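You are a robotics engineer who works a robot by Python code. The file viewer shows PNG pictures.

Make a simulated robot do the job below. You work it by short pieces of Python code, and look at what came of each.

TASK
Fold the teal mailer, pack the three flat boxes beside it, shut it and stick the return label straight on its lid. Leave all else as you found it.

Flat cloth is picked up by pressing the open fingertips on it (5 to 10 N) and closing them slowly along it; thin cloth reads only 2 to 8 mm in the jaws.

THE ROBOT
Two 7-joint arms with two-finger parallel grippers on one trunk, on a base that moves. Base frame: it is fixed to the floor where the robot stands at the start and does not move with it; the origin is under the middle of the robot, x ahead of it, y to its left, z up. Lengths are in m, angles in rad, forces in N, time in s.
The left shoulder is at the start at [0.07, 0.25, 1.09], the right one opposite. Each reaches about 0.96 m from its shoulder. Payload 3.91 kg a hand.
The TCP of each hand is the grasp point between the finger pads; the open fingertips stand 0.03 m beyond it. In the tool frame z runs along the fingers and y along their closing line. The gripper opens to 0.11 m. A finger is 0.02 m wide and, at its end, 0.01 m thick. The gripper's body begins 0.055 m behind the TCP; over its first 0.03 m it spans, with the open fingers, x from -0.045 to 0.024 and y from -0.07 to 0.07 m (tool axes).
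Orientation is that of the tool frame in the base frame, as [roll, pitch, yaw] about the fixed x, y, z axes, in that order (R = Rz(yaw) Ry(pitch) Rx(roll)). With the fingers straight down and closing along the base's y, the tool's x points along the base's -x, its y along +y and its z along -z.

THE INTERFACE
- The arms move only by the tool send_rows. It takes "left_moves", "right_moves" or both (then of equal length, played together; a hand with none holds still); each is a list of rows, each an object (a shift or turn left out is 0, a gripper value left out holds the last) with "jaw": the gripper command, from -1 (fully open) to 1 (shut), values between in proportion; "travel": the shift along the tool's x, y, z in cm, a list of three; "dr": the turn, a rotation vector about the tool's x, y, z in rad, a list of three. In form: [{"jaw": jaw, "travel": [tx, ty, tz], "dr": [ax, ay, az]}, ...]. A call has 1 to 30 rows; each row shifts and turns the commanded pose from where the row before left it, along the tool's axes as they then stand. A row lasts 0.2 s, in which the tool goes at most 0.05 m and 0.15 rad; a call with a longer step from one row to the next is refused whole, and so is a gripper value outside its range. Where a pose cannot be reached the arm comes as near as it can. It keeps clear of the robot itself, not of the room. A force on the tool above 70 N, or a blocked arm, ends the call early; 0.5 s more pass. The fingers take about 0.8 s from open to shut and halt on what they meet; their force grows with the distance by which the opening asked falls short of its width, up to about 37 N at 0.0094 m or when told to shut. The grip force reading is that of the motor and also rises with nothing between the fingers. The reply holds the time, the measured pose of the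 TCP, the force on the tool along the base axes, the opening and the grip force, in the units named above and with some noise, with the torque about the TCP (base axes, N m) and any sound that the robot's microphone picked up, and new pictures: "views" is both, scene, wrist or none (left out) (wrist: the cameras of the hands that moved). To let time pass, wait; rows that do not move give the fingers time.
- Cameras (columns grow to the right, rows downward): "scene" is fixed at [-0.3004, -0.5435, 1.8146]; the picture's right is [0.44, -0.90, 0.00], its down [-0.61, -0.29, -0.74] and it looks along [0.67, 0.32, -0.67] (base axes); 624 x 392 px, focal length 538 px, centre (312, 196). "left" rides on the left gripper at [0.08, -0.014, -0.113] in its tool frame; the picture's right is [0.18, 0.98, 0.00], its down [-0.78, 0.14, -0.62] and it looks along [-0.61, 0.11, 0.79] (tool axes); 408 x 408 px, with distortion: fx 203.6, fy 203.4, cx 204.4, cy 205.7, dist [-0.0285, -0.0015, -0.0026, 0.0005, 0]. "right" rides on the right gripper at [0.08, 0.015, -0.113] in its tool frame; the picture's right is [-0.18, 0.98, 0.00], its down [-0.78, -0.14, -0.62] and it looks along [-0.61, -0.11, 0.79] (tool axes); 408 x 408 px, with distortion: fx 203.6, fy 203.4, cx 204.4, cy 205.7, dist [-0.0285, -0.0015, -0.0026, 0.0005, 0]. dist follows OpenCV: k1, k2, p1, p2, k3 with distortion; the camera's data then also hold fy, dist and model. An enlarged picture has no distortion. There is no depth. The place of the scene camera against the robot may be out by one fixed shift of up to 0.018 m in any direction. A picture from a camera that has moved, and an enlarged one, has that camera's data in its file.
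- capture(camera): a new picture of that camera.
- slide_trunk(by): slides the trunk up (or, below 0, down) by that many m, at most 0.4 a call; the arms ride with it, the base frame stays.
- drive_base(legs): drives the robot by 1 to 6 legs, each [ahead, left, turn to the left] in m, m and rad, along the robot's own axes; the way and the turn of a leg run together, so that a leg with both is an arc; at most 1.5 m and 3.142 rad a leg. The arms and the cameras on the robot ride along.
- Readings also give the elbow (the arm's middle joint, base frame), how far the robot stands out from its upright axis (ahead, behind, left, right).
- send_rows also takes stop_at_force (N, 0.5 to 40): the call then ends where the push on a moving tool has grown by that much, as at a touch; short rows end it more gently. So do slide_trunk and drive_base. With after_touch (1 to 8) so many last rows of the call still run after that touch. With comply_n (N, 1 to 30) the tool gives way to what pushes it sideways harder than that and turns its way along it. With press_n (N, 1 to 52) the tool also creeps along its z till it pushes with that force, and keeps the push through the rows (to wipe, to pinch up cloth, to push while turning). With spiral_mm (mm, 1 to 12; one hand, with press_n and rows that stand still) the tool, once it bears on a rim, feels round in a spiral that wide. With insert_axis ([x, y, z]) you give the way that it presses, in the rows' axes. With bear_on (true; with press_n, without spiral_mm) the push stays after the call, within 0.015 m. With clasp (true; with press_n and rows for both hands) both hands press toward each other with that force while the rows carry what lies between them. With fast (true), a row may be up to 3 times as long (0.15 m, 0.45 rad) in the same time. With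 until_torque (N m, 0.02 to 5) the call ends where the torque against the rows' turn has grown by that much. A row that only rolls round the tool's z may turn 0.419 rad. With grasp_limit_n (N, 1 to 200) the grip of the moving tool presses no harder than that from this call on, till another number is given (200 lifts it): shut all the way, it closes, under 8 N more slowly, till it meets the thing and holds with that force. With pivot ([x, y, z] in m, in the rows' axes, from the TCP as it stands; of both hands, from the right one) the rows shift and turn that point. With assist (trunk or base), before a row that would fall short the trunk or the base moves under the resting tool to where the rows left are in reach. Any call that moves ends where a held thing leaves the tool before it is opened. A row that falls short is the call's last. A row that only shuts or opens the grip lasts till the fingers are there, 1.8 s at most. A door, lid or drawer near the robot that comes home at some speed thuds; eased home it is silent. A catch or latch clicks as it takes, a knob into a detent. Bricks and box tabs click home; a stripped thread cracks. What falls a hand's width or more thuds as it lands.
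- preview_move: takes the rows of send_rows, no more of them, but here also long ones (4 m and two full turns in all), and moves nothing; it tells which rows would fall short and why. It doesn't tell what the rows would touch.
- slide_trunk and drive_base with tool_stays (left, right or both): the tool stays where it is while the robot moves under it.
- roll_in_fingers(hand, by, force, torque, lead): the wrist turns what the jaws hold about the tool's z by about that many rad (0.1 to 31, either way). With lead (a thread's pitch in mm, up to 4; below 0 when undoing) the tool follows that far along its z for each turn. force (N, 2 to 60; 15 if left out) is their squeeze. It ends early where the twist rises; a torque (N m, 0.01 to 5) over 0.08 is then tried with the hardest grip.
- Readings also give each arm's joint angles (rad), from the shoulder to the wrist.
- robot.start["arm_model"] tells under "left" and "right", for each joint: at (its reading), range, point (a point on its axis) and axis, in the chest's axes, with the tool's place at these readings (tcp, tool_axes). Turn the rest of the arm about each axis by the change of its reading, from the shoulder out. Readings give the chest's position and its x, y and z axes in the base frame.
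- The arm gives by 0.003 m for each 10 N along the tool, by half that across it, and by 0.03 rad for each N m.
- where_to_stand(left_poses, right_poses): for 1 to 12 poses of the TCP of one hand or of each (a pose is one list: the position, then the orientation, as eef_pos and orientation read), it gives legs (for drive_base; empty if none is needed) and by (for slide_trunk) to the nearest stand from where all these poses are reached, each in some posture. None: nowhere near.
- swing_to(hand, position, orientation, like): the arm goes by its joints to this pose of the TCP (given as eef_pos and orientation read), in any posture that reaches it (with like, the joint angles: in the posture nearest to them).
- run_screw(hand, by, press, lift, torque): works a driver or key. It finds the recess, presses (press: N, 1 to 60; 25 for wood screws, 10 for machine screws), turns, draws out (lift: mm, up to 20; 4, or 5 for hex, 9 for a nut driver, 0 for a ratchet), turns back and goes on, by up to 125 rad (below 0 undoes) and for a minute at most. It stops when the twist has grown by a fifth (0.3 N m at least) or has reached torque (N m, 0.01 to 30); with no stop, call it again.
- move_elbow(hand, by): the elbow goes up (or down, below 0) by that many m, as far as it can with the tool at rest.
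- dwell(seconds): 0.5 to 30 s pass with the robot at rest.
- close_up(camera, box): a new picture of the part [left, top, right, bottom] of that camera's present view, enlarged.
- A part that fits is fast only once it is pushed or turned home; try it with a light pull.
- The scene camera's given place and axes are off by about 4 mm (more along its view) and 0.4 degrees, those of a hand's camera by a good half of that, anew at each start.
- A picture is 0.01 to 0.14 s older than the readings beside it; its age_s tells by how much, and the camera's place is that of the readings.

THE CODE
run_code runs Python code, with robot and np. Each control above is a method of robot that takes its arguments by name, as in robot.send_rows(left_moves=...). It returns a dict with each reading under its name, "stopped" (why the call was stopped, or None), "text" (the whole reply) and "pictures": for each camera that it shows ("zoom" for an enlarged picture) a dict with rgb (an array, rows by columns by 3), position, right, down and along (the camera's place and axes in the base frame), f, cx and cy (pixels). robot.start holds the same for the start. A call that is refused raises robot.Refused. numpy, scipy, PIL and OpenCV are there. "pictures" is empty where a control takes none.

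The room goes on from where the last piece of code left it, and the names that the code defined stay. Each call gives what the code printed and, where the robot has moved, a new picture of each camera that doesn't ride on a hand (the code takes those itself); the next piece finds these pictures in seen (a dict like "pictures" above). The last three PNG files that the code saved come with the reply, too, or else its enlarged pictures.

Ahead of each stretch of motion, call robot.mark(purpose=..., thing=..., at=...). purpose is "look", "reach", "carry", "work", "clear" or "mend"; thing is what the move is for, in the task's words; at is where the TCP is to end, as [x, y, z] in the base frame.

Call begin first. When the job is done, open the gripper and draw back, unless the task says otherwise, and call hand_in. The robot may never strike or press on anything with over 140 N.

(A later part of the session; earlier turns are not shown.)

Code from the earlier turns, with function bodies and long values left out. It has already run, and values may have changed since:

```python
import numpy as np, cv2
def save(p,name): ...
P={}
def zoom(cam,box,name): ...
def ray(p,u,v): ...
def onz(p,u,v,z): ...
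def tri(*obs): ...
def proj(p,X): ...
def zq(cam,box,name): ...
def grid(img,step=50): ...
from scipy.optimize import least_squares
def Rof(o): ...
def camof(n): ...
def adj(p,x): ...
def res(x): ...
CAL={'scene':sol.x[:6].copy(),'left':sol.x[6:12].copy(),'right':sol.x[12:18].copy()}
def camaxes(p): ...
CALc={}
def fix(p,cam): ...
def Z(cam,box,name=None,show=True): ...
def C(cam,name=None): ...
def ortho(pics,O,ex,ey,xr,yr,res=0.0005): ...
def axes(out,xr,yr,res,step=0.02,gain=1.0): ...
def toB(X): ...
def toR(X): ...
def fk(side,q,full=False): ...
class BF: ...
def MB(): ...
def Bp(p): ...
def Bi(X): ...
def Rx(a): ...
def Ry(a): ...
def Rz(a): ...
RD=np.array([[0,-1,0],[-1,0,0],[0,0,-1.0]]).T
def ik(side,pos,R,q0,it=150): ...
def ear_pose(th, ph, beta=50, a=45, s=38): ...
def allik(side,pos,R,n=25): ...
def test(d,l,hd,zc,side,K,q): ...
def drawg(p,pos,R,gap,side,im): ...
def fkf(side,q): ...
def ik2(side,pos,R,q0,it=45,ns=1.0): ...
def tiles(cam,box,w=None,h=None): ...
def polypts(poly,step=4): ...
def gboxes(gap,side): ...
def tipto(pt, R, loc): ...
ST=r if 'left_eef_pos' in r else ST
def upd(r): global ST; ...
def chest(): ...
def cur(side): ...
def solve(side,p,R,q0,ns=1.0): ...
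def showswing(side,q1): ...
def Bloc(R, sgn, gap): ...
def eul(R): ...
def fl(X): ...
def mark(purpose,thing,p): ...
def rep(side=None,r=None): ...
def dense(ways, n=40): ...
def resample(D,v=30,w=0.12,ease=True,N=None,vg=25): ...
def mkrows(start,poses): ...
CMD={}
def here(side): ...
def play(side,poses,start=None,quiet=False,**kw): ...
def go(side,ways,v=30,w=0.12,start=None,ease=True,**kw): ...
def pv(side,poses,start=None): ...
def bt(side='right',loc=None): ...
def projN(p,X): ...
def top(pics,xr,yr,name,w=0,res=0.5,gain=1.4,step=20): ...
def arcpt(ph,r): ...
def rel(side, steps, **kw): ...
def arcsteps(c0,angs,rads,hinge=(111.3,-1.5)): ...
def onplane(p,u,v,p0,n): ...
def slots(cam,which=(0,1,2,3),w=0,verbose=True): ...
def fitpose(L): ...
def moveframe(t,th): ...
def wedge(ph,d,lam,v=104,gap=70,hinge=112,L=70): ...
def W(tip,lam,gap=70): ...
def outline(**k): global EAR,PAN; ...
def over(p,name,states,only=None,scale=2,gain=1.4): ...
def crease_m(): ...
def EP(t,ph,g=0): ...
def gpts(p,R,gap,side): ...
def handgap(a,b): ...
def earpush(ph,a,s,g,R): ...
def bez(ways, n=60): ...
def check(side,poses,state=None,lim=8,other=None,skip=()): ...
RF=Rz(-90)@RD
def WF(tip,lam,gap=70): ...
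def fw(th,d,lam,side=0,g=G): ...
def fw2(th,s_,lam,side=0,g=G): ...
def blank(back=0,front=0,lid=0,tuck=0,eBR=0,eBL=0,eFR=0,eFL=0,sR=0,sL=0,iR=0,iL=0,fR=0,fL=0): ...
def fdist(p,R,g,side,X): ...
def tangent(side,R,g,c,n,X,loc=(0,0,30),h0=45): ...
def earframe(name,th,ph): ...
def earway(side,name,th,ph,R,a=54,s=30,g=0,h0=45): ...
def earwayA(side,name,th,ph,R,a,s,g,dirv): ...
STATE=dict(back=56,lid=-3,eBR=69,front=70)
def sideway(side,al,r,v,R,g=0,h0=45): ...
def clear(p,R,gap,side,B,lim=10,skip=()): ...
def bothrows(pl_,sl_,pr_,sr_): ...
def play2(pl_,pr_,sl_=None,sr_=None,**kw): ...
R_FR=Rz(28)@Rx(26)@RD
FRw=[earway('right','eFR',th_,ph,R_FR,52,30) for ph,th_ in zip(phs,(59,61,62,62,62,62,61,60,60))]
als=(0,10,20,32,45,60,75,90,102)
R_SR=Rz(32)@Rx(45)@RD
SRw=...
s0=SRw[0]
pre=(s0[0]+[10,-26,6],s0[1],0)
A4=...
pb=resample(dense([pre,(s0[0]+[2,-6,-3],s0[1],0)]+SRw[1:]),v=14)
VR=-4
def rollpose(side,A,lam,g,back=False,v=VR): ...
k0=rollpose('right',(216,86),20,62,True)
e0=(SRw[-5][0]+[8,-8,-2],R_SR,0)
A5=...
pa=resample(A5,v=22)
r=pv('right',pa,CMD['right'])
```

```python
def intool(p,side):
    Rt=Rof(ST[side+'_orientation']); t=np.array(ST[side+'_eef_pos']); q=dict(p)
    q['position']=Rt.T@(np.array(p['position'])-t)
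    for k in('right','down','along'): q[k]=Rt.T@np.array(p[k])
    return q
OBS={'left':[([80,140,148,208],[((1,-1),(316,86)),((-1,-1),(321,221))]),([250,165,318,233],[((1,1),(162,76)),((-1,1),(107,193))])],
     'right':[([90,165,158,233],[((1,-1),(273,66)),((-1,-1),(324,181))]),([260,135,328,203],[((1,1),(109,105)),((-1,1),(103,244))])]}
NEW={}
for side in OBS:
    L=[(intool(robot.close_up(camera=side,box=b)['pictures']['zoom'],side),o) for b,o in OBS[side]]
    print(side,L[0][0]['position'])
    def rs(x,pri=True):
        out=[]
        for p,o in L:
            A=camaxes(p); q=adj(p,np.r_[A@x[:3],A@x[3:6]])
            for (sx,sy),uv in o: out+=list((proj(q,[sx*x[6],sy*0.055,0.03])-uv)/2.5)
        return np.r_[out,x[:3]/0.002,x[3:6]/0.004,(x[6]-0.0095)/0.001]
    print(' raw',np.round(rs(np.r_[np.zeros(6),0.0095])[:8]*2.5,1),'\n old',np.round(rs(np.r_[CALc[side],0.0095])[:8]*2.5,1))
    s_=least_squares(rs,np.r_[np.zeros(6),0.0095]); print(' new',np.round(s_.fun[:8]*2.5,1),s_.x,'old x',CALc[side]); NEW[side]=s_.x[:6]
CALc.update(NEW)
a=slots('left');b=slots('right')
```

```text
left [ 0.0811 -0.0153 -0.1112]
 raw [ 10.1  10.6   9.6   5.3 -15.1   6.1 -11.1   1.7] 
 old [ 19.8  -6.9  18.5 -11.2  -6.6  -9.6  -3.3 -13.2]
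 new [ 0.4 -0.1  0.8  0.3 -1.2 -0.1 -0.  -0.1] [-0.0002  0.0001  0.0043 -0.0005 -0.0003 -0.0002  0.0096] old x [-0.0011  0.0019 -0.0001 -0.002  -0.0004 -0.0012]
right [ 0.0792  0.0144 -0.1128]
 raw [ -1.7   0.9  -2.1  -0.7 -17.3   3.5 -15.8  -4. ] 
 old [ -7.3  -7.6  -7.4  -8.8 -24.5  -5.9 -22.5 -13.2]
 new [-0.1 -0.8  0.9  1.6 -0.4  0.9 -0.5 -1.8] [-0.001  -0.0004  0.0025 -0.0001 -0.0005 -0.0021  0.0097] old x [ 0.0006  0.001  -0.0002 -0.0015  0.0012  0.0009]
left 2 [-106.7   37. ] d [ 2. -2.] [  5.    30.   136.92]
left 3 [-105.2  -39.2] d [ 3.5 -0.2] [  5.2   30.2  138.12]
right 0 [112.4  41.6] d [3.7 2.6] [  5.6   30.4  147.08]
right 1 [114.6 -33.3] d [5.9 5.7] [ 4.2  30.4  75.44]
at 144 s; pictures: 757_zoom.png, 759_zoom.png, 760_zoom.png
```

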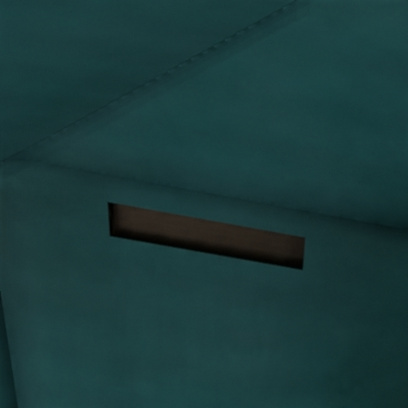

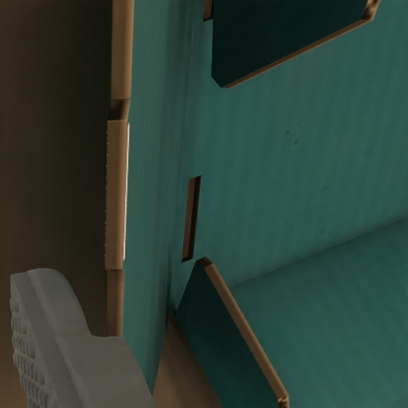

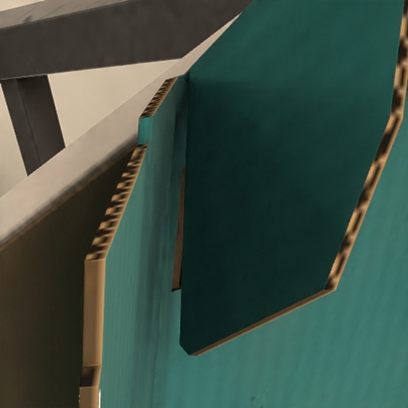

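```python
for k,n_ in(('left','l0'),('right','r0')):
    A=camaxes(P[n_]); CALc[k]=np.r_[A.T@CAL[k][:3],A.T@CAL[k][3:]]
Rold=MB().copy(); Oold=BF.O.copy()
def reframe(t,th):
    Mo,Oo=MB().copy(),BF.O.copy(); moveframe(t,th)
    for s in CMD:
        p,R,g=CMD[s]; CMD[s]=(Bi(Oo+Mo@(np.array(p)/1000)),MB().T@Mo@R,g)
reframe([0.7,1.3],1.3)
STATE.update(sR=46,sL=46,front=62,back=56,eFL=67,eBL=72)
def earpt(name,th,ph,a,s): o,ah,sh,mo=earframe(name,th,ph); return o+a*ah+s*sh+1.5*mo
pb_,pf_=earpt('eBL',56,72,58,56.5),earpt('eFL',62,67,58,56.5); print(pb_,pf_)
def holdpose(pb_,pf_,up=0):
    y=pb_-pf_; L=np.linalg.norm(y); y/=L; z=np.array([0,0,-1.]); z-=y*(z@y); z/=np.linalg.norm(z)
    R=np.array([np.cross(y,z),y,z]).T
    return (tipto((pb_+pf_)/2+[0,0,up],R,[0,0,30]),R,L-8)
h0=holdpose(pb_,pf_,14); print(h0)
stL=here('left'); stL=(stL[0]+[0,0,-8],stL[1],40)
AL=bez([stL,(stL[0]+[0,0,110],stL[1],50),(h0[0]+[25,0,45],h0[1],90),h0])
check('left',resample(AL,v=6)[2:],STATE)
mark('reach','teal mailer: left ears',h0[0]-[0,0,14])
play('left',resample(AL,v=24),stL)
over(C('left'),'g1',STATE,only=['front','eFL','eBL','back','base','sL','iL','slot'])
over(Z('scene',[130,100,234,165]),'g2',STATE,only=['front','eFL','eBL','back','base','sL','iL','slot'])
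slots('left')
```

```text
[-130.3496   60.2479   77.4272] [-135.0432  -53.9027   74.6761]
(array([-132.726,    2.451,  120.043]), array([[-0.9992,  0.0411,  0.001 ],
       [ 0.0411,  0.9989,  0.0241],
       [ 0.    ,  0.0241, -0.9997]]), np.float64(106.28017769978591))
left rows 29 hands 222 {'f+/base': (6.0, 0), 'f-/base': (6.0, 0)}
left p [-134.6   -1.9  116.7] z [ 0.007  0.033 -0.999] y [0.047 0.998 0.034] gap 106.3 g 0 F [-0.9 -0.  -0.6] M [-0.01  0.    0.02] elb [0.25 0.88 1.16] q [ 1.47  0.78 -1.63  1.52  1.5  -1.4  -1.32]
stopped: None ['clock: 146.8', "left joints allow a turn about the tool's z of: [1.571, -4.363]"]
at 147 s; pictures: scene, g1.png, g2.png
```

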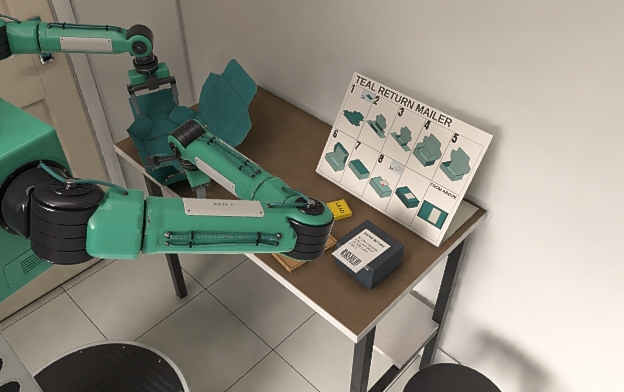

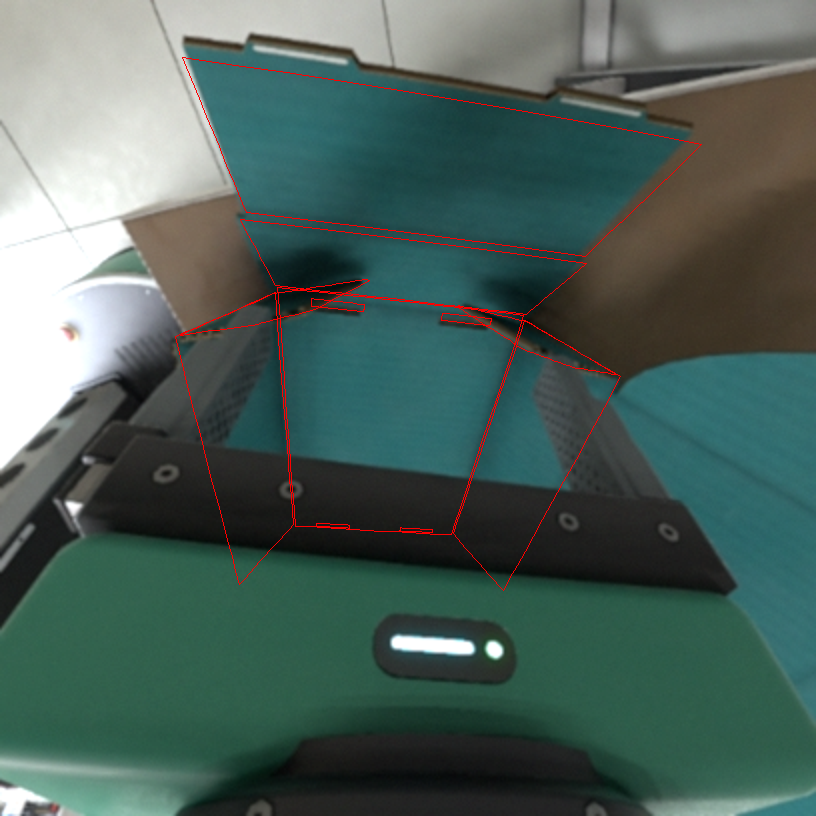

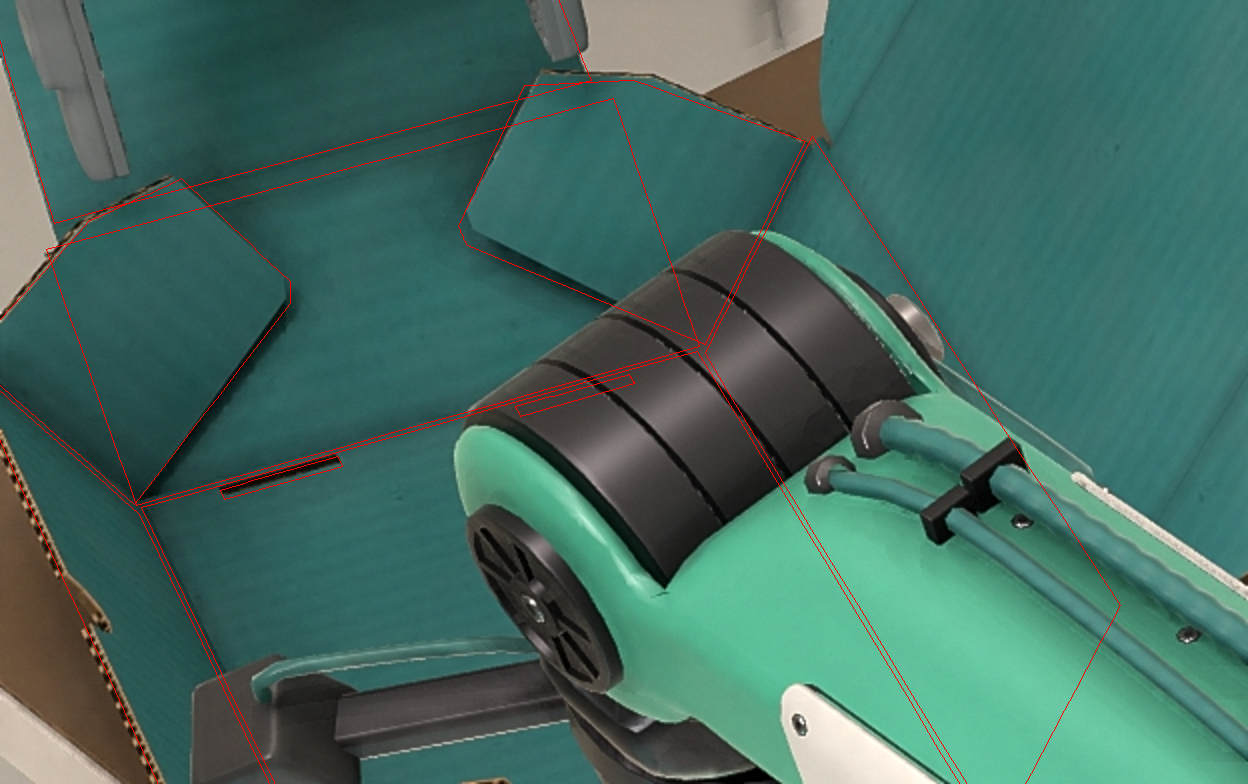

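```python
def hp(thb,thf,ph,dw=0,phf=None):
    b=earpt('eBL',thb,ph,54.5,58.4);f=earpt('eFL',thf,phf or ph,54.5,58.4)
    p,R,g=holdpose(b,f,dw); return (p+[1.0,0,0],R,g-8)
key=[(54,62,71,67),(60,66,72,69),(68,72,76,74),(76,78,83,82),(82,83,92,92),(85,86,100,100)]
HW=[hp(a,b,c,-0.5,d) for a,b,c,d in key]
for w_ in HW: print(np.round(w_[0],1),round(w_[2],1),np.round(w_[1][:,1],3))
st=here('left')
mark('work','teal mailer: left ears',HW[-1][0])
poses=resample(dense([st,(HW[0][0]+[0,0,2],HW[0][1],HW[0][2])]),v=5)+resample(dense([(HW[0][0]+[0,0,2],HW[0][1],HW[0][2])]+HW),v=4,vg=7,ease=False)
print(len(poses))
play('left',poses+[poses[-1]]*2,st)
S2=dict(STATE,back=85,front=86,lid=0,eBL=100,eFL=100,eBR=86,eFR=86)
over(C('left'),'g1',S2,only=['front','eFL','eBL','back','base','sL','iL','slot'])
over(Z('scene',[110,50,290,215]),'g2',S2)
over(C('right'),'g3',S2,only=['front','eFR','eBR','back','base','sR','iR','slot'])
```

```text
[-130.9    4.1  105.5] 108.7 [0.028 0.999 0.019]
[-129.6    2.8  104.5] 94.5 [0.024 0.999 0.022]
[-125.6    1.5  102.2] 73.8 [0.02  0.999 0.025]
[-118.6    0.5   98.5] 53.4 [0.014 1.    0.02 ]
[-109.6    0.1   94.5] 39.1 [0.    1.    0.015]
[-102.     0.    91.9] 33.6 [0.    1.    0.017]
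17
left p [-101.3    1.7   92.1] z [-0.006  0.019 -1.   ] y [0.003 1.    0.019] gap 33.8 g 0 F [-0.2  0.6  0.2] M [ 0.03 -0.02 -0.01] elb [0.26 0.87 1.15] q [ 1.46  0.73 -1.67  1.55  1.48 -1.38 -1.19]
stopped: None ['clock: 150.6', "left joints allow a turn about the tool's z of: [1.745, -4.189]"]
at 151 s; pictures: scene, g1.png, g2.png, g3.png
```

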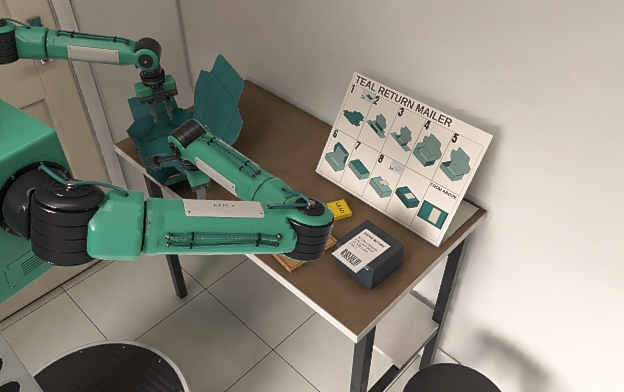

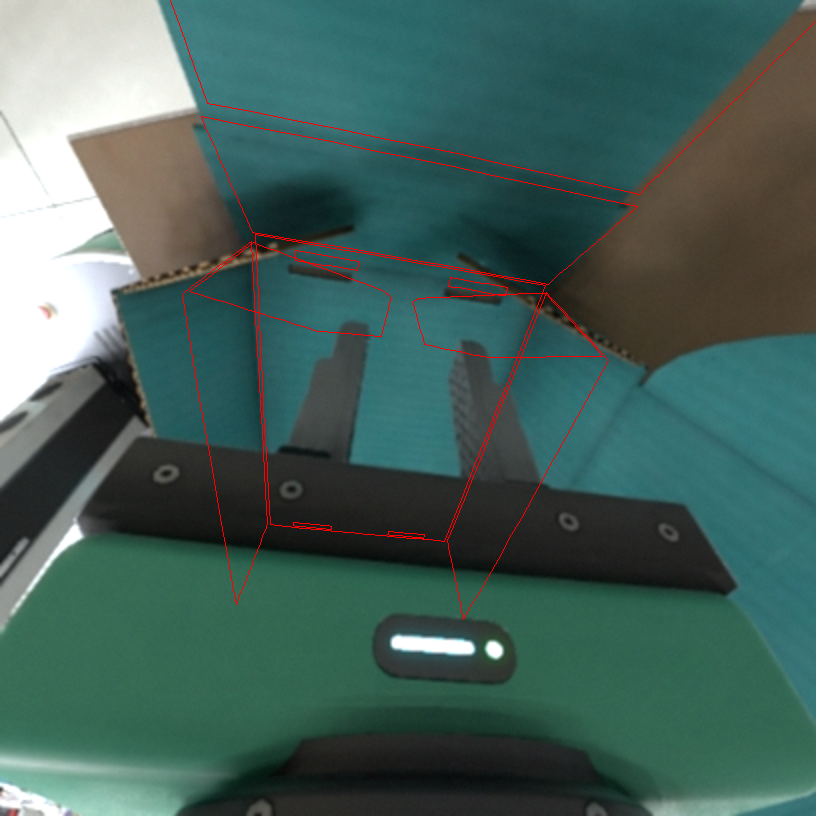

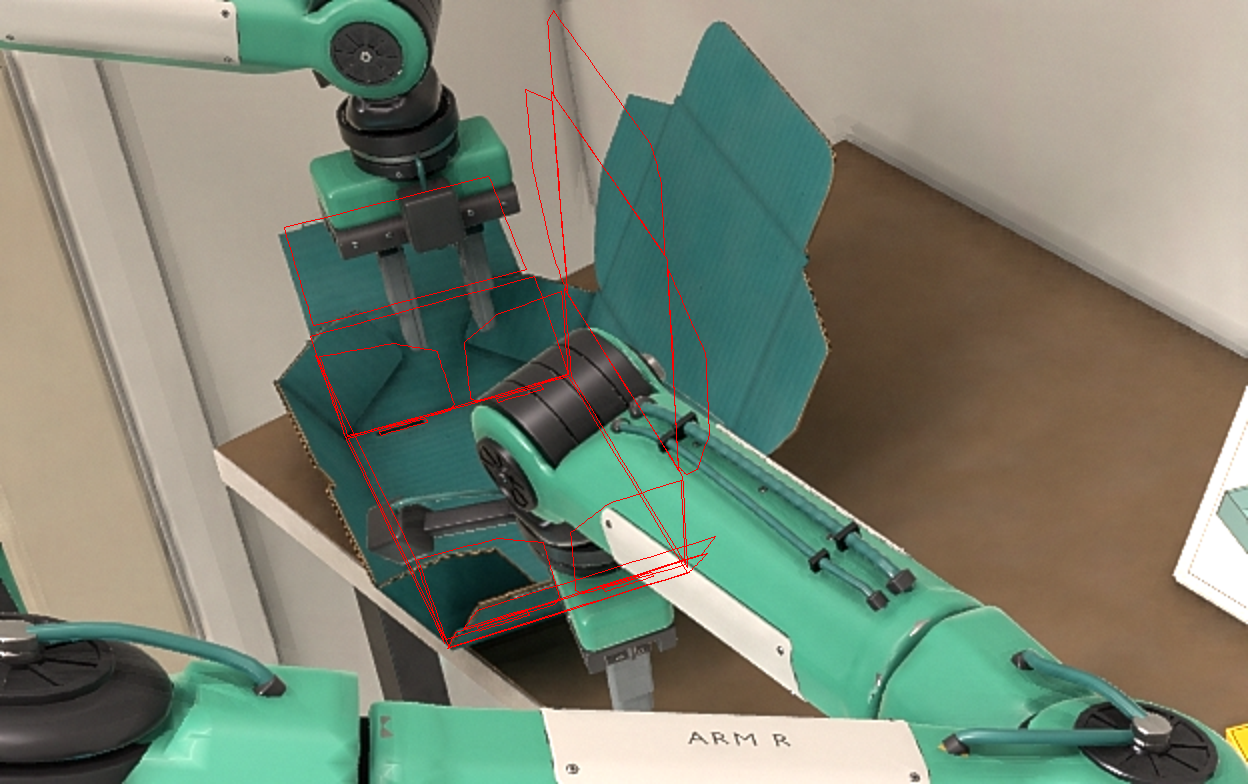

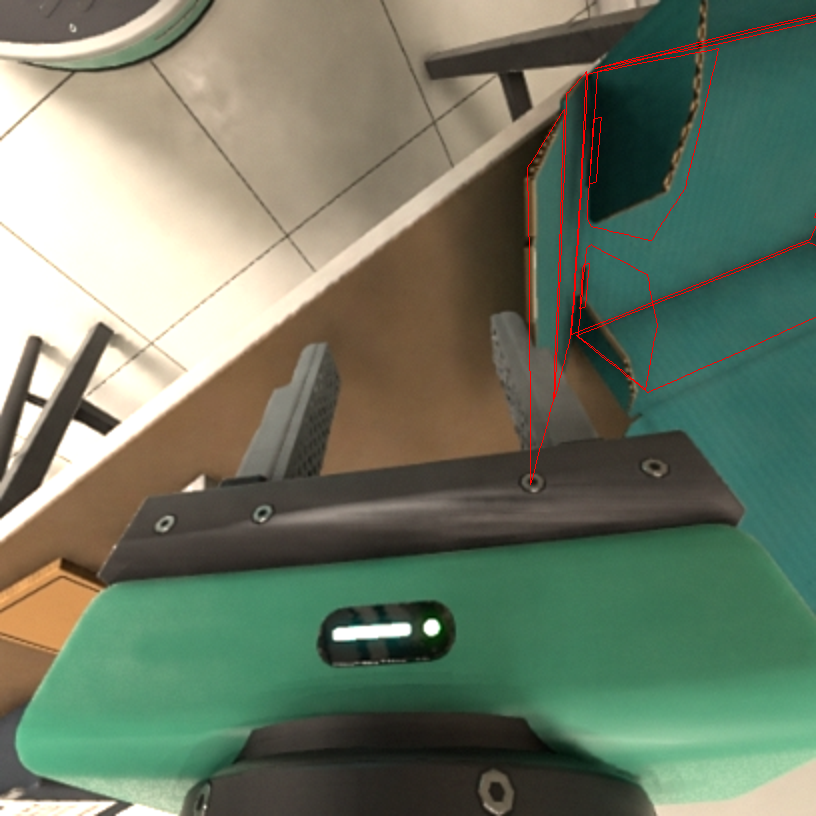

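```python
STATE.update(back=63,front=62,eBL=72,eFL=68,lid=-2)
cb,cf=earpt('eBL',63,72,46,63),earpt('eFL',62,68,46,63); print(cb,cf)
h0=(np.array([-125.,-1.5,116]),RF,110)
mark('mend','teal mailer: left ears',h0[0]-[0,0,10])
st=here('left')
AL=bez([st,(st[0]+[0,0,24],st[1],70),(np.array([-108.,0,124]),RF,105),h0])
check('left',resample(AL,v=4),STATE,lim=6)
play('left',resample(AL,v=12)+[h0],st)
p=Z('left',[70,95,330,215]); over(p,'g1',[STATE],only=['eFL','eBL','slot'],scale=3)
over(Z('scene',[130,95,234,160]),'g2',STATE,only=['front','eFL','eBL','back','slot'])
```

```text
[-126.6414   64.0341   75.7844] [-129.6227  -66.4147   75.3851]
left rows 13 hands 277 {}
left p [-124.7   -1.8  116.7] z [-0.002 -0.004 -1.   ] y [-0.004  1.    -0.004] gap 109.8 g 0 F [-0.2  0.6  0. ] M [0.   0.   0.02] elb [0.25 0.87 1.16] q [ 1.49  0.76 -1.64  1.52  1.51 -1.44 -1.25]
stopped: None ['clock: 151.9', "left joints allow a turn about the tool's z of: [1.745, -4.189]"]
at 152 s; pictures: scene, g1.png, g2.png
```

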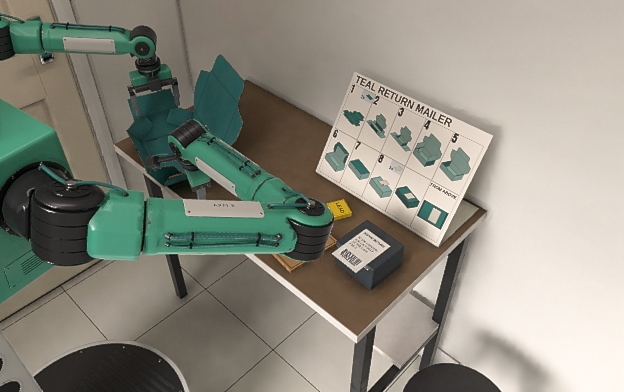

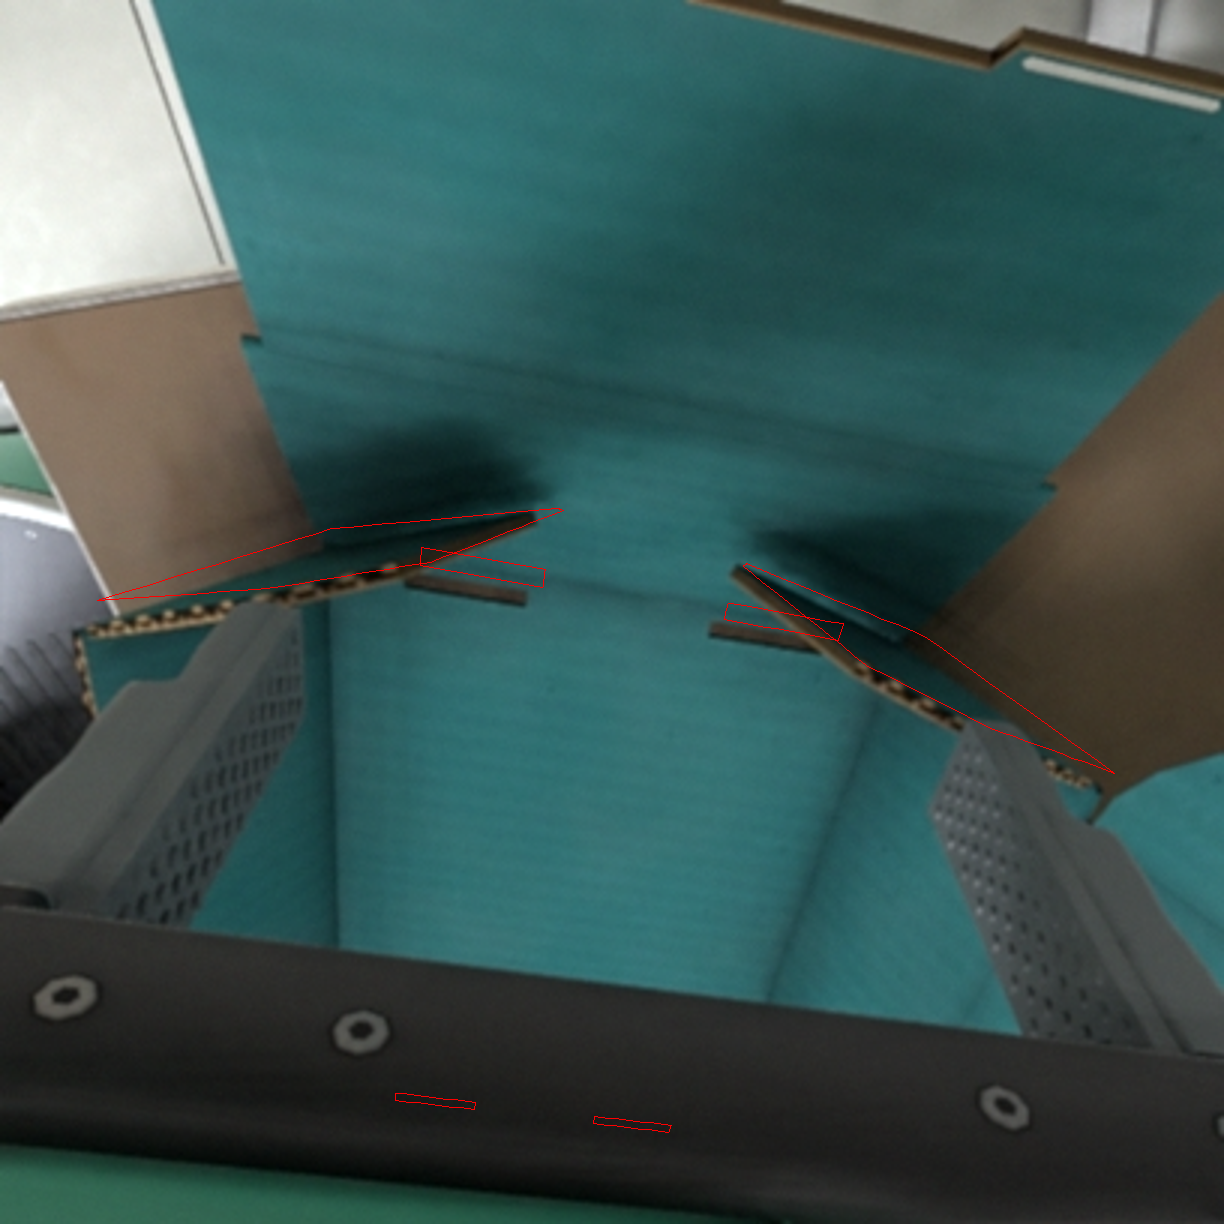

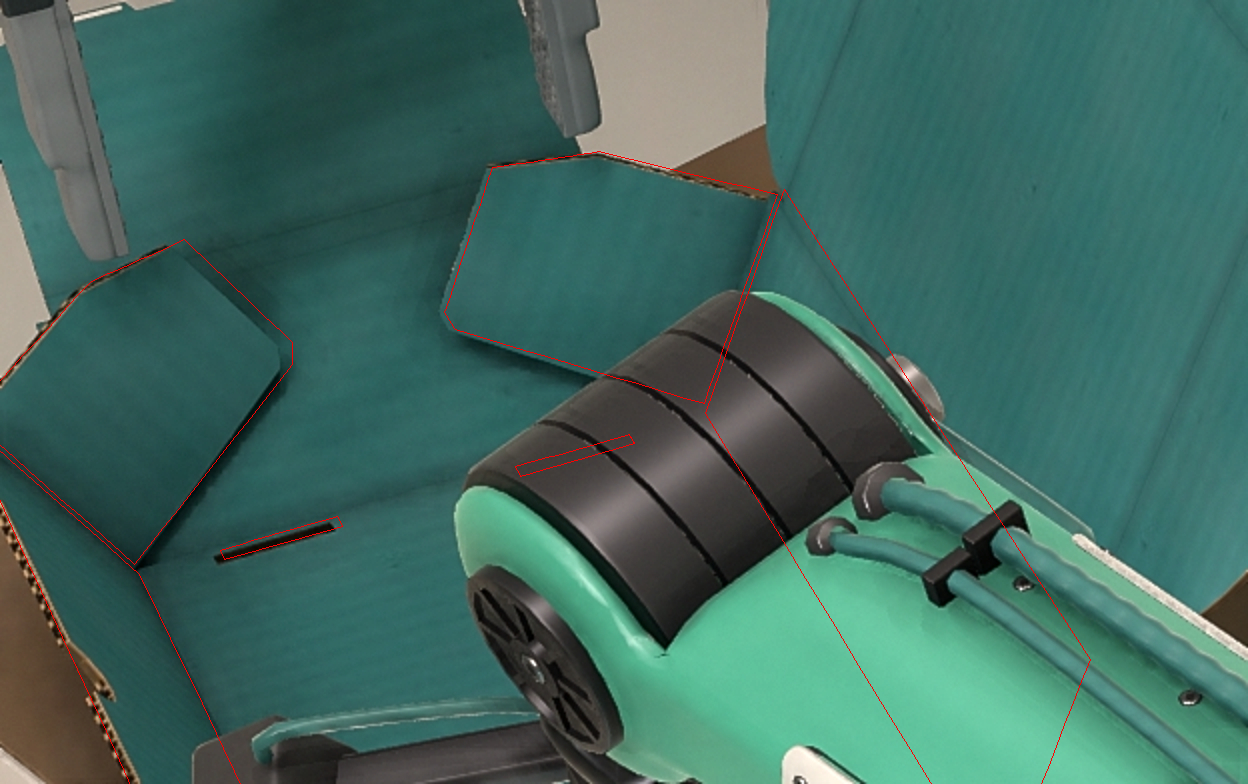

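```python
reframe([2.5,-1.5],0)
st=CMD['left']; print(st[0])
R0=RF
def HL(u,w,g,v=-1.5): return (np.array([u,v,w+30.]),R0,g)
r=go('left',[HL(-126,70,110)],v=2,ease=False,start=st,stop_at_force=3)
w0=cur('left')[0][2]-30; print('touch',w0)
mark('work','teal mailer: left ears',HL(-116,w0-14,48)[0])
poses=[HL(-126,w0-1.3,110),HL(-126,w0-1.8,106),HL(-125.5,w0-2.2,101),HL(-125,w0-2.7,96),HL(-124,w0-3.3,91),HL(-123,w0-4.2,86),HL(-122.5,w0-4.8,82),HL(-122.5,w0-4.8,82),HL(-122.5,w0-4.8,82)]
play('left',poses)
S2=dict(STATE,back=73,front=72,lid=-2,eBL=78,eFL=77)
over(Z('left',[70,95,330,215]),'g1',S2,only=['eFL','eBL','slot'],scale=2)
over(Z('scene',[130,95,234,160]),'g2',S2,only=['front','eFL','eBL','back','slot'])
```

```text
[-127.5   -0.   116. ]
left p [-126.3   -1.3  102.8] z [-0.004 -0.002 -1.   ] y [-0.004  1.    -0.002] gap 109.8 g 0 F [0.  0.5 1.7] M [ 0.03 -0.02  0.03] elb [0.25 0.87 1.16] q [ 1.47  0.76 -1.65  1.52  1.49 -1.42 -1.24]
stopped: stopped in row 9 (left hand): the force on the tool changed by as much as was asked; the commanded pose now lies on the row's line, as far along as the tool got ['clock: 154.2', "left joints allow a turn about the tool's z of: [1.745, -4.189]", "stopped in row 9 (left hand): the force on the tool changed by as much as was asked; the commanded pose now lies on the row's line, as far along as the tool got"]
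touch 72.82190462462593
left p [-121.6   -1.7  101.2] z [ 0.004  0.002 -1.   ] y [0.001 1.    0.002] gap 81.7 g 0 F [-1.5  1.9  5.8] M [-0.02  0.07 -0.01] elb [0.25 0.87 1.16] q [ 1.46  0.76 -1.64  1.53  1.5  -1.41 -1.24]
stopped: None ['clock: 156.2', "left joints allow a turn about the tool's z of: [1.745, -4.189]"]
at 156 s; pictures: scene, g1.png, g2.png
```

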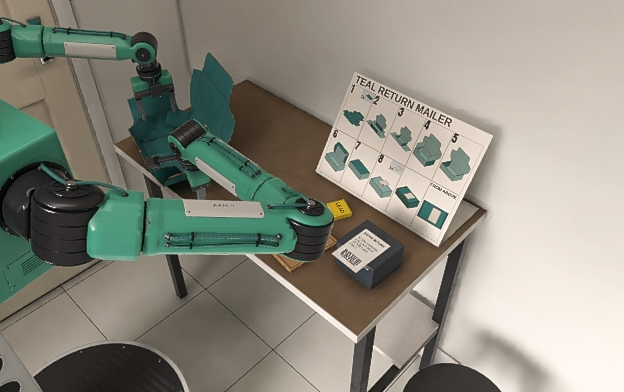

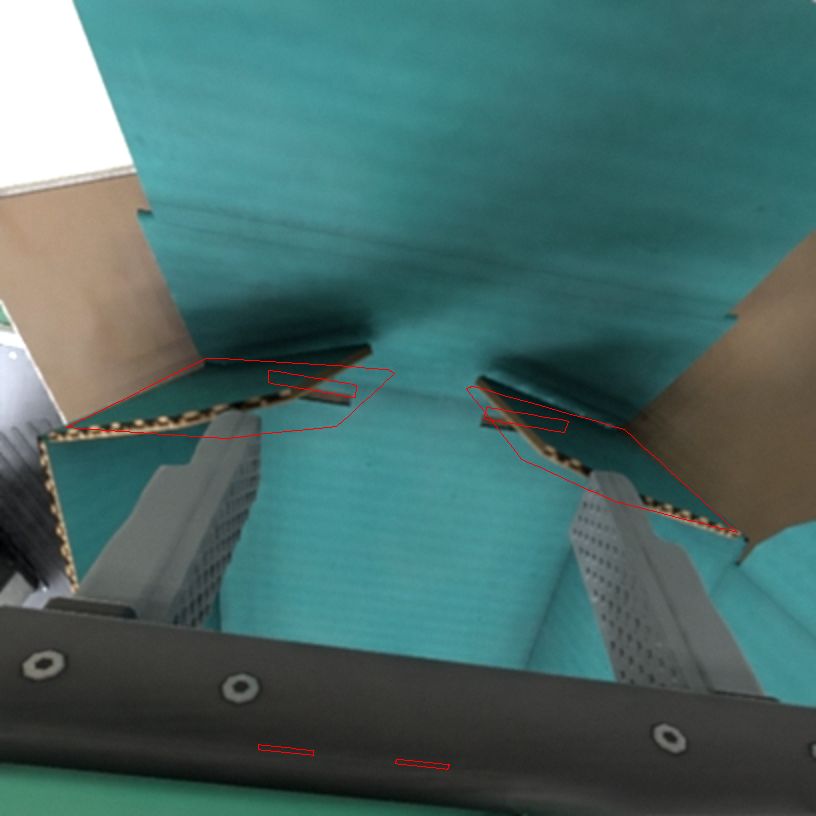

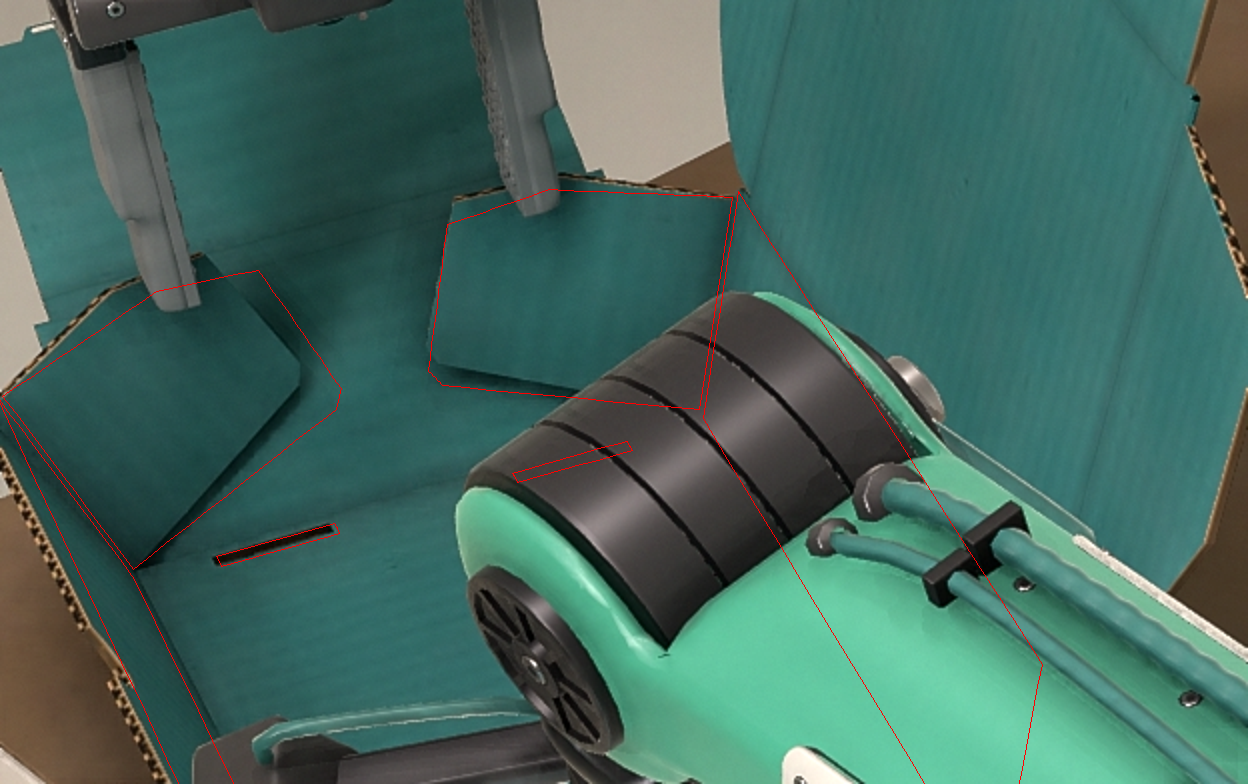

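```python
st=CMD['left']; wc=st[0][2]-30; print(st[0])
poses=[HL(-124,wc-1,81,-2),HL(-125.5,wc-2,80,-2.5),HL(-127,wc-3,78,-3),HL(-127.5,wc-4,76,-3),HL(-127.5,wc-5,74,-3),HL(-127.5,wc-5.5,72,-3),HL(-127.5,wc-5.5,72,-3),HL(-127.5,wc-5.5,72,-3)]
play('left',poses,st)
S2=dict(STATE,back=77,front=75,lid=-2,eBL=75,eFL=73)
over(Z('left',[70,95,330,215]),'g1',S2,only=['eFL','eBL','slot'],scale=2)
over(Z('scene',[130,95,234,160]),'g2',S2,only=['front','eFL','eBL','back','slot'])
```

```text
[-122.5      -1.5      98.0219]
left p [-126.4   -3.2   97.6] z [ 0.006  0.011 -1.   ] y [-0.002  1.     0.011] gap 71.3 g 0 F [ 0.7 -1.3  6.6] M [0.21 0.04 0.03] elb [0.25 0.87 1.15] q [ 1.45  0.76 -1.64  1.53  1.49 -1.4  -1.25]
stopped: None ['clock: 158.5', "left joints allow a turn about the tool's z of: [1.745, -4.189]"]
at 159 s; pictures: scene, g1.png, g2.png
```

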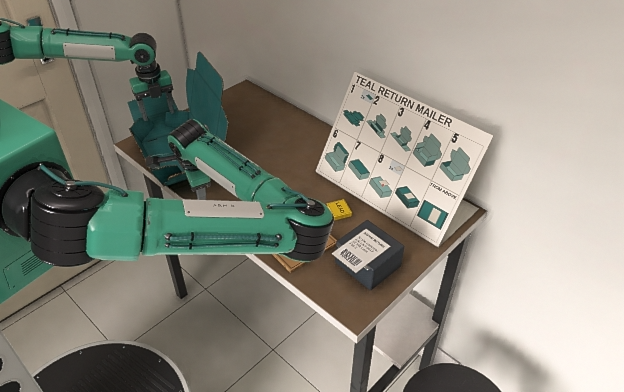

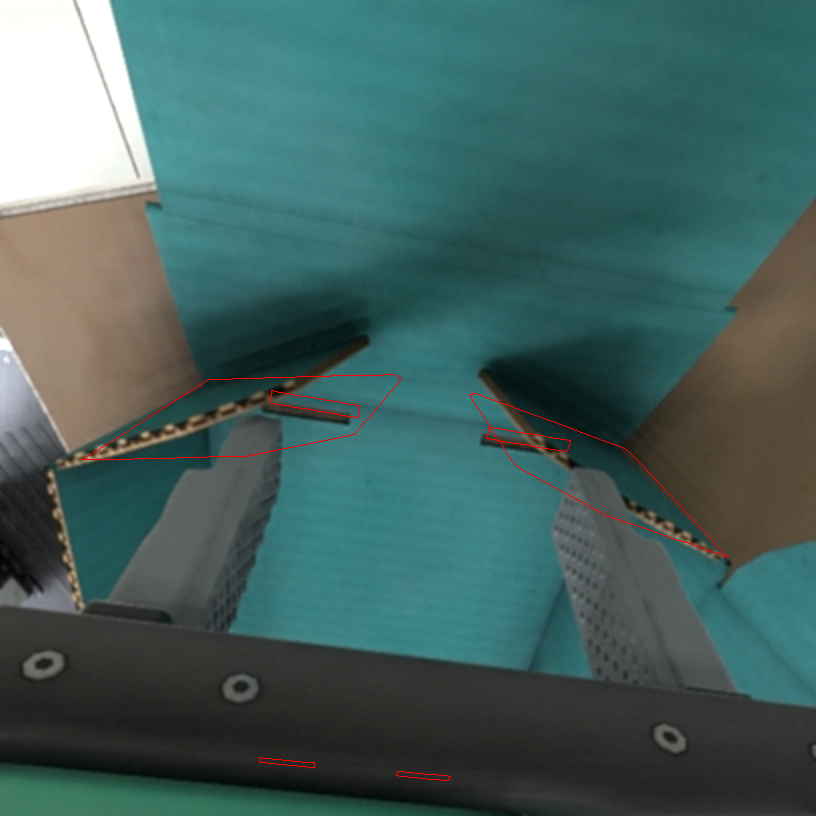

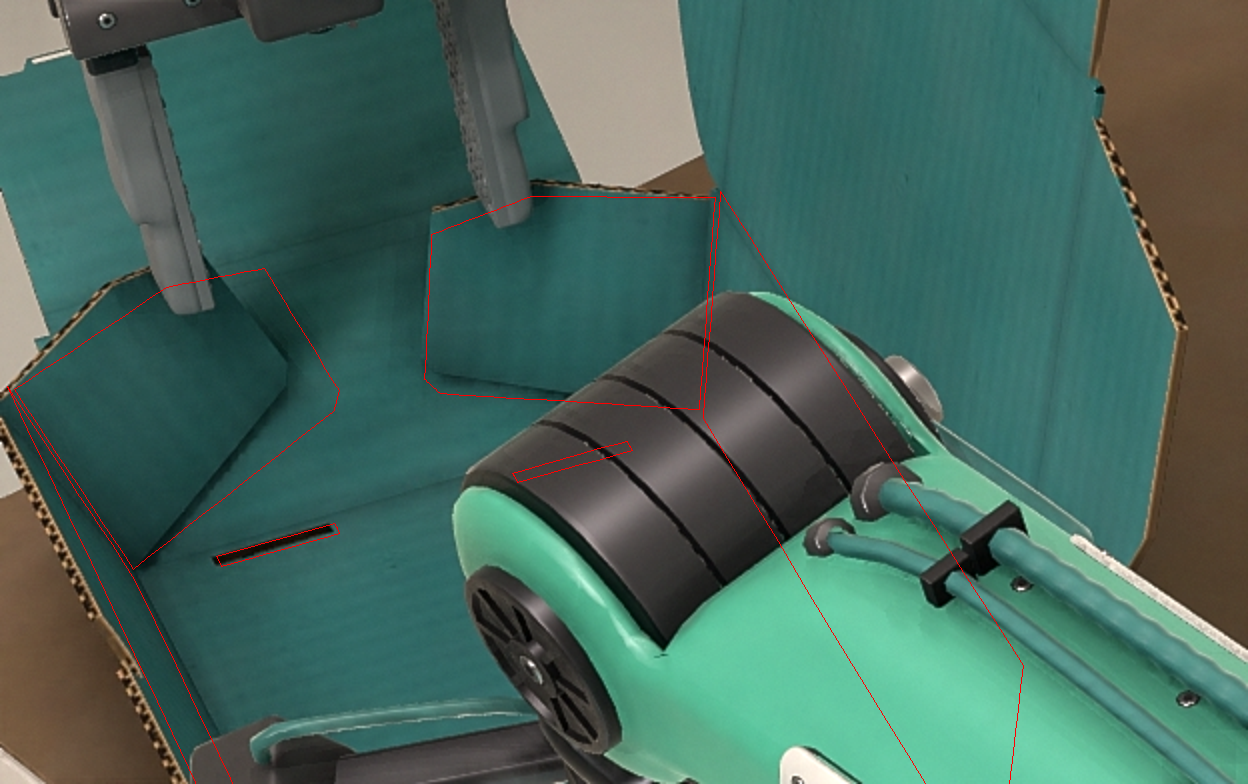

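```python
S2=dict(STATE,back=75,front=66,lid=-2,eBL=68,eFL=60,sL=38,eBR=78,eFR=70,sR=44)
over(Z('right',[230,20,390,240]),'g3',S2,only=['front','eFR','eBR','back','sR','iR','slot'],scale=3)
over(Z('scene',[110,50,290,215]),'g2',S2)
slots('right')
```

```text
at 159 s; pictures: g3.png, g2.png
```

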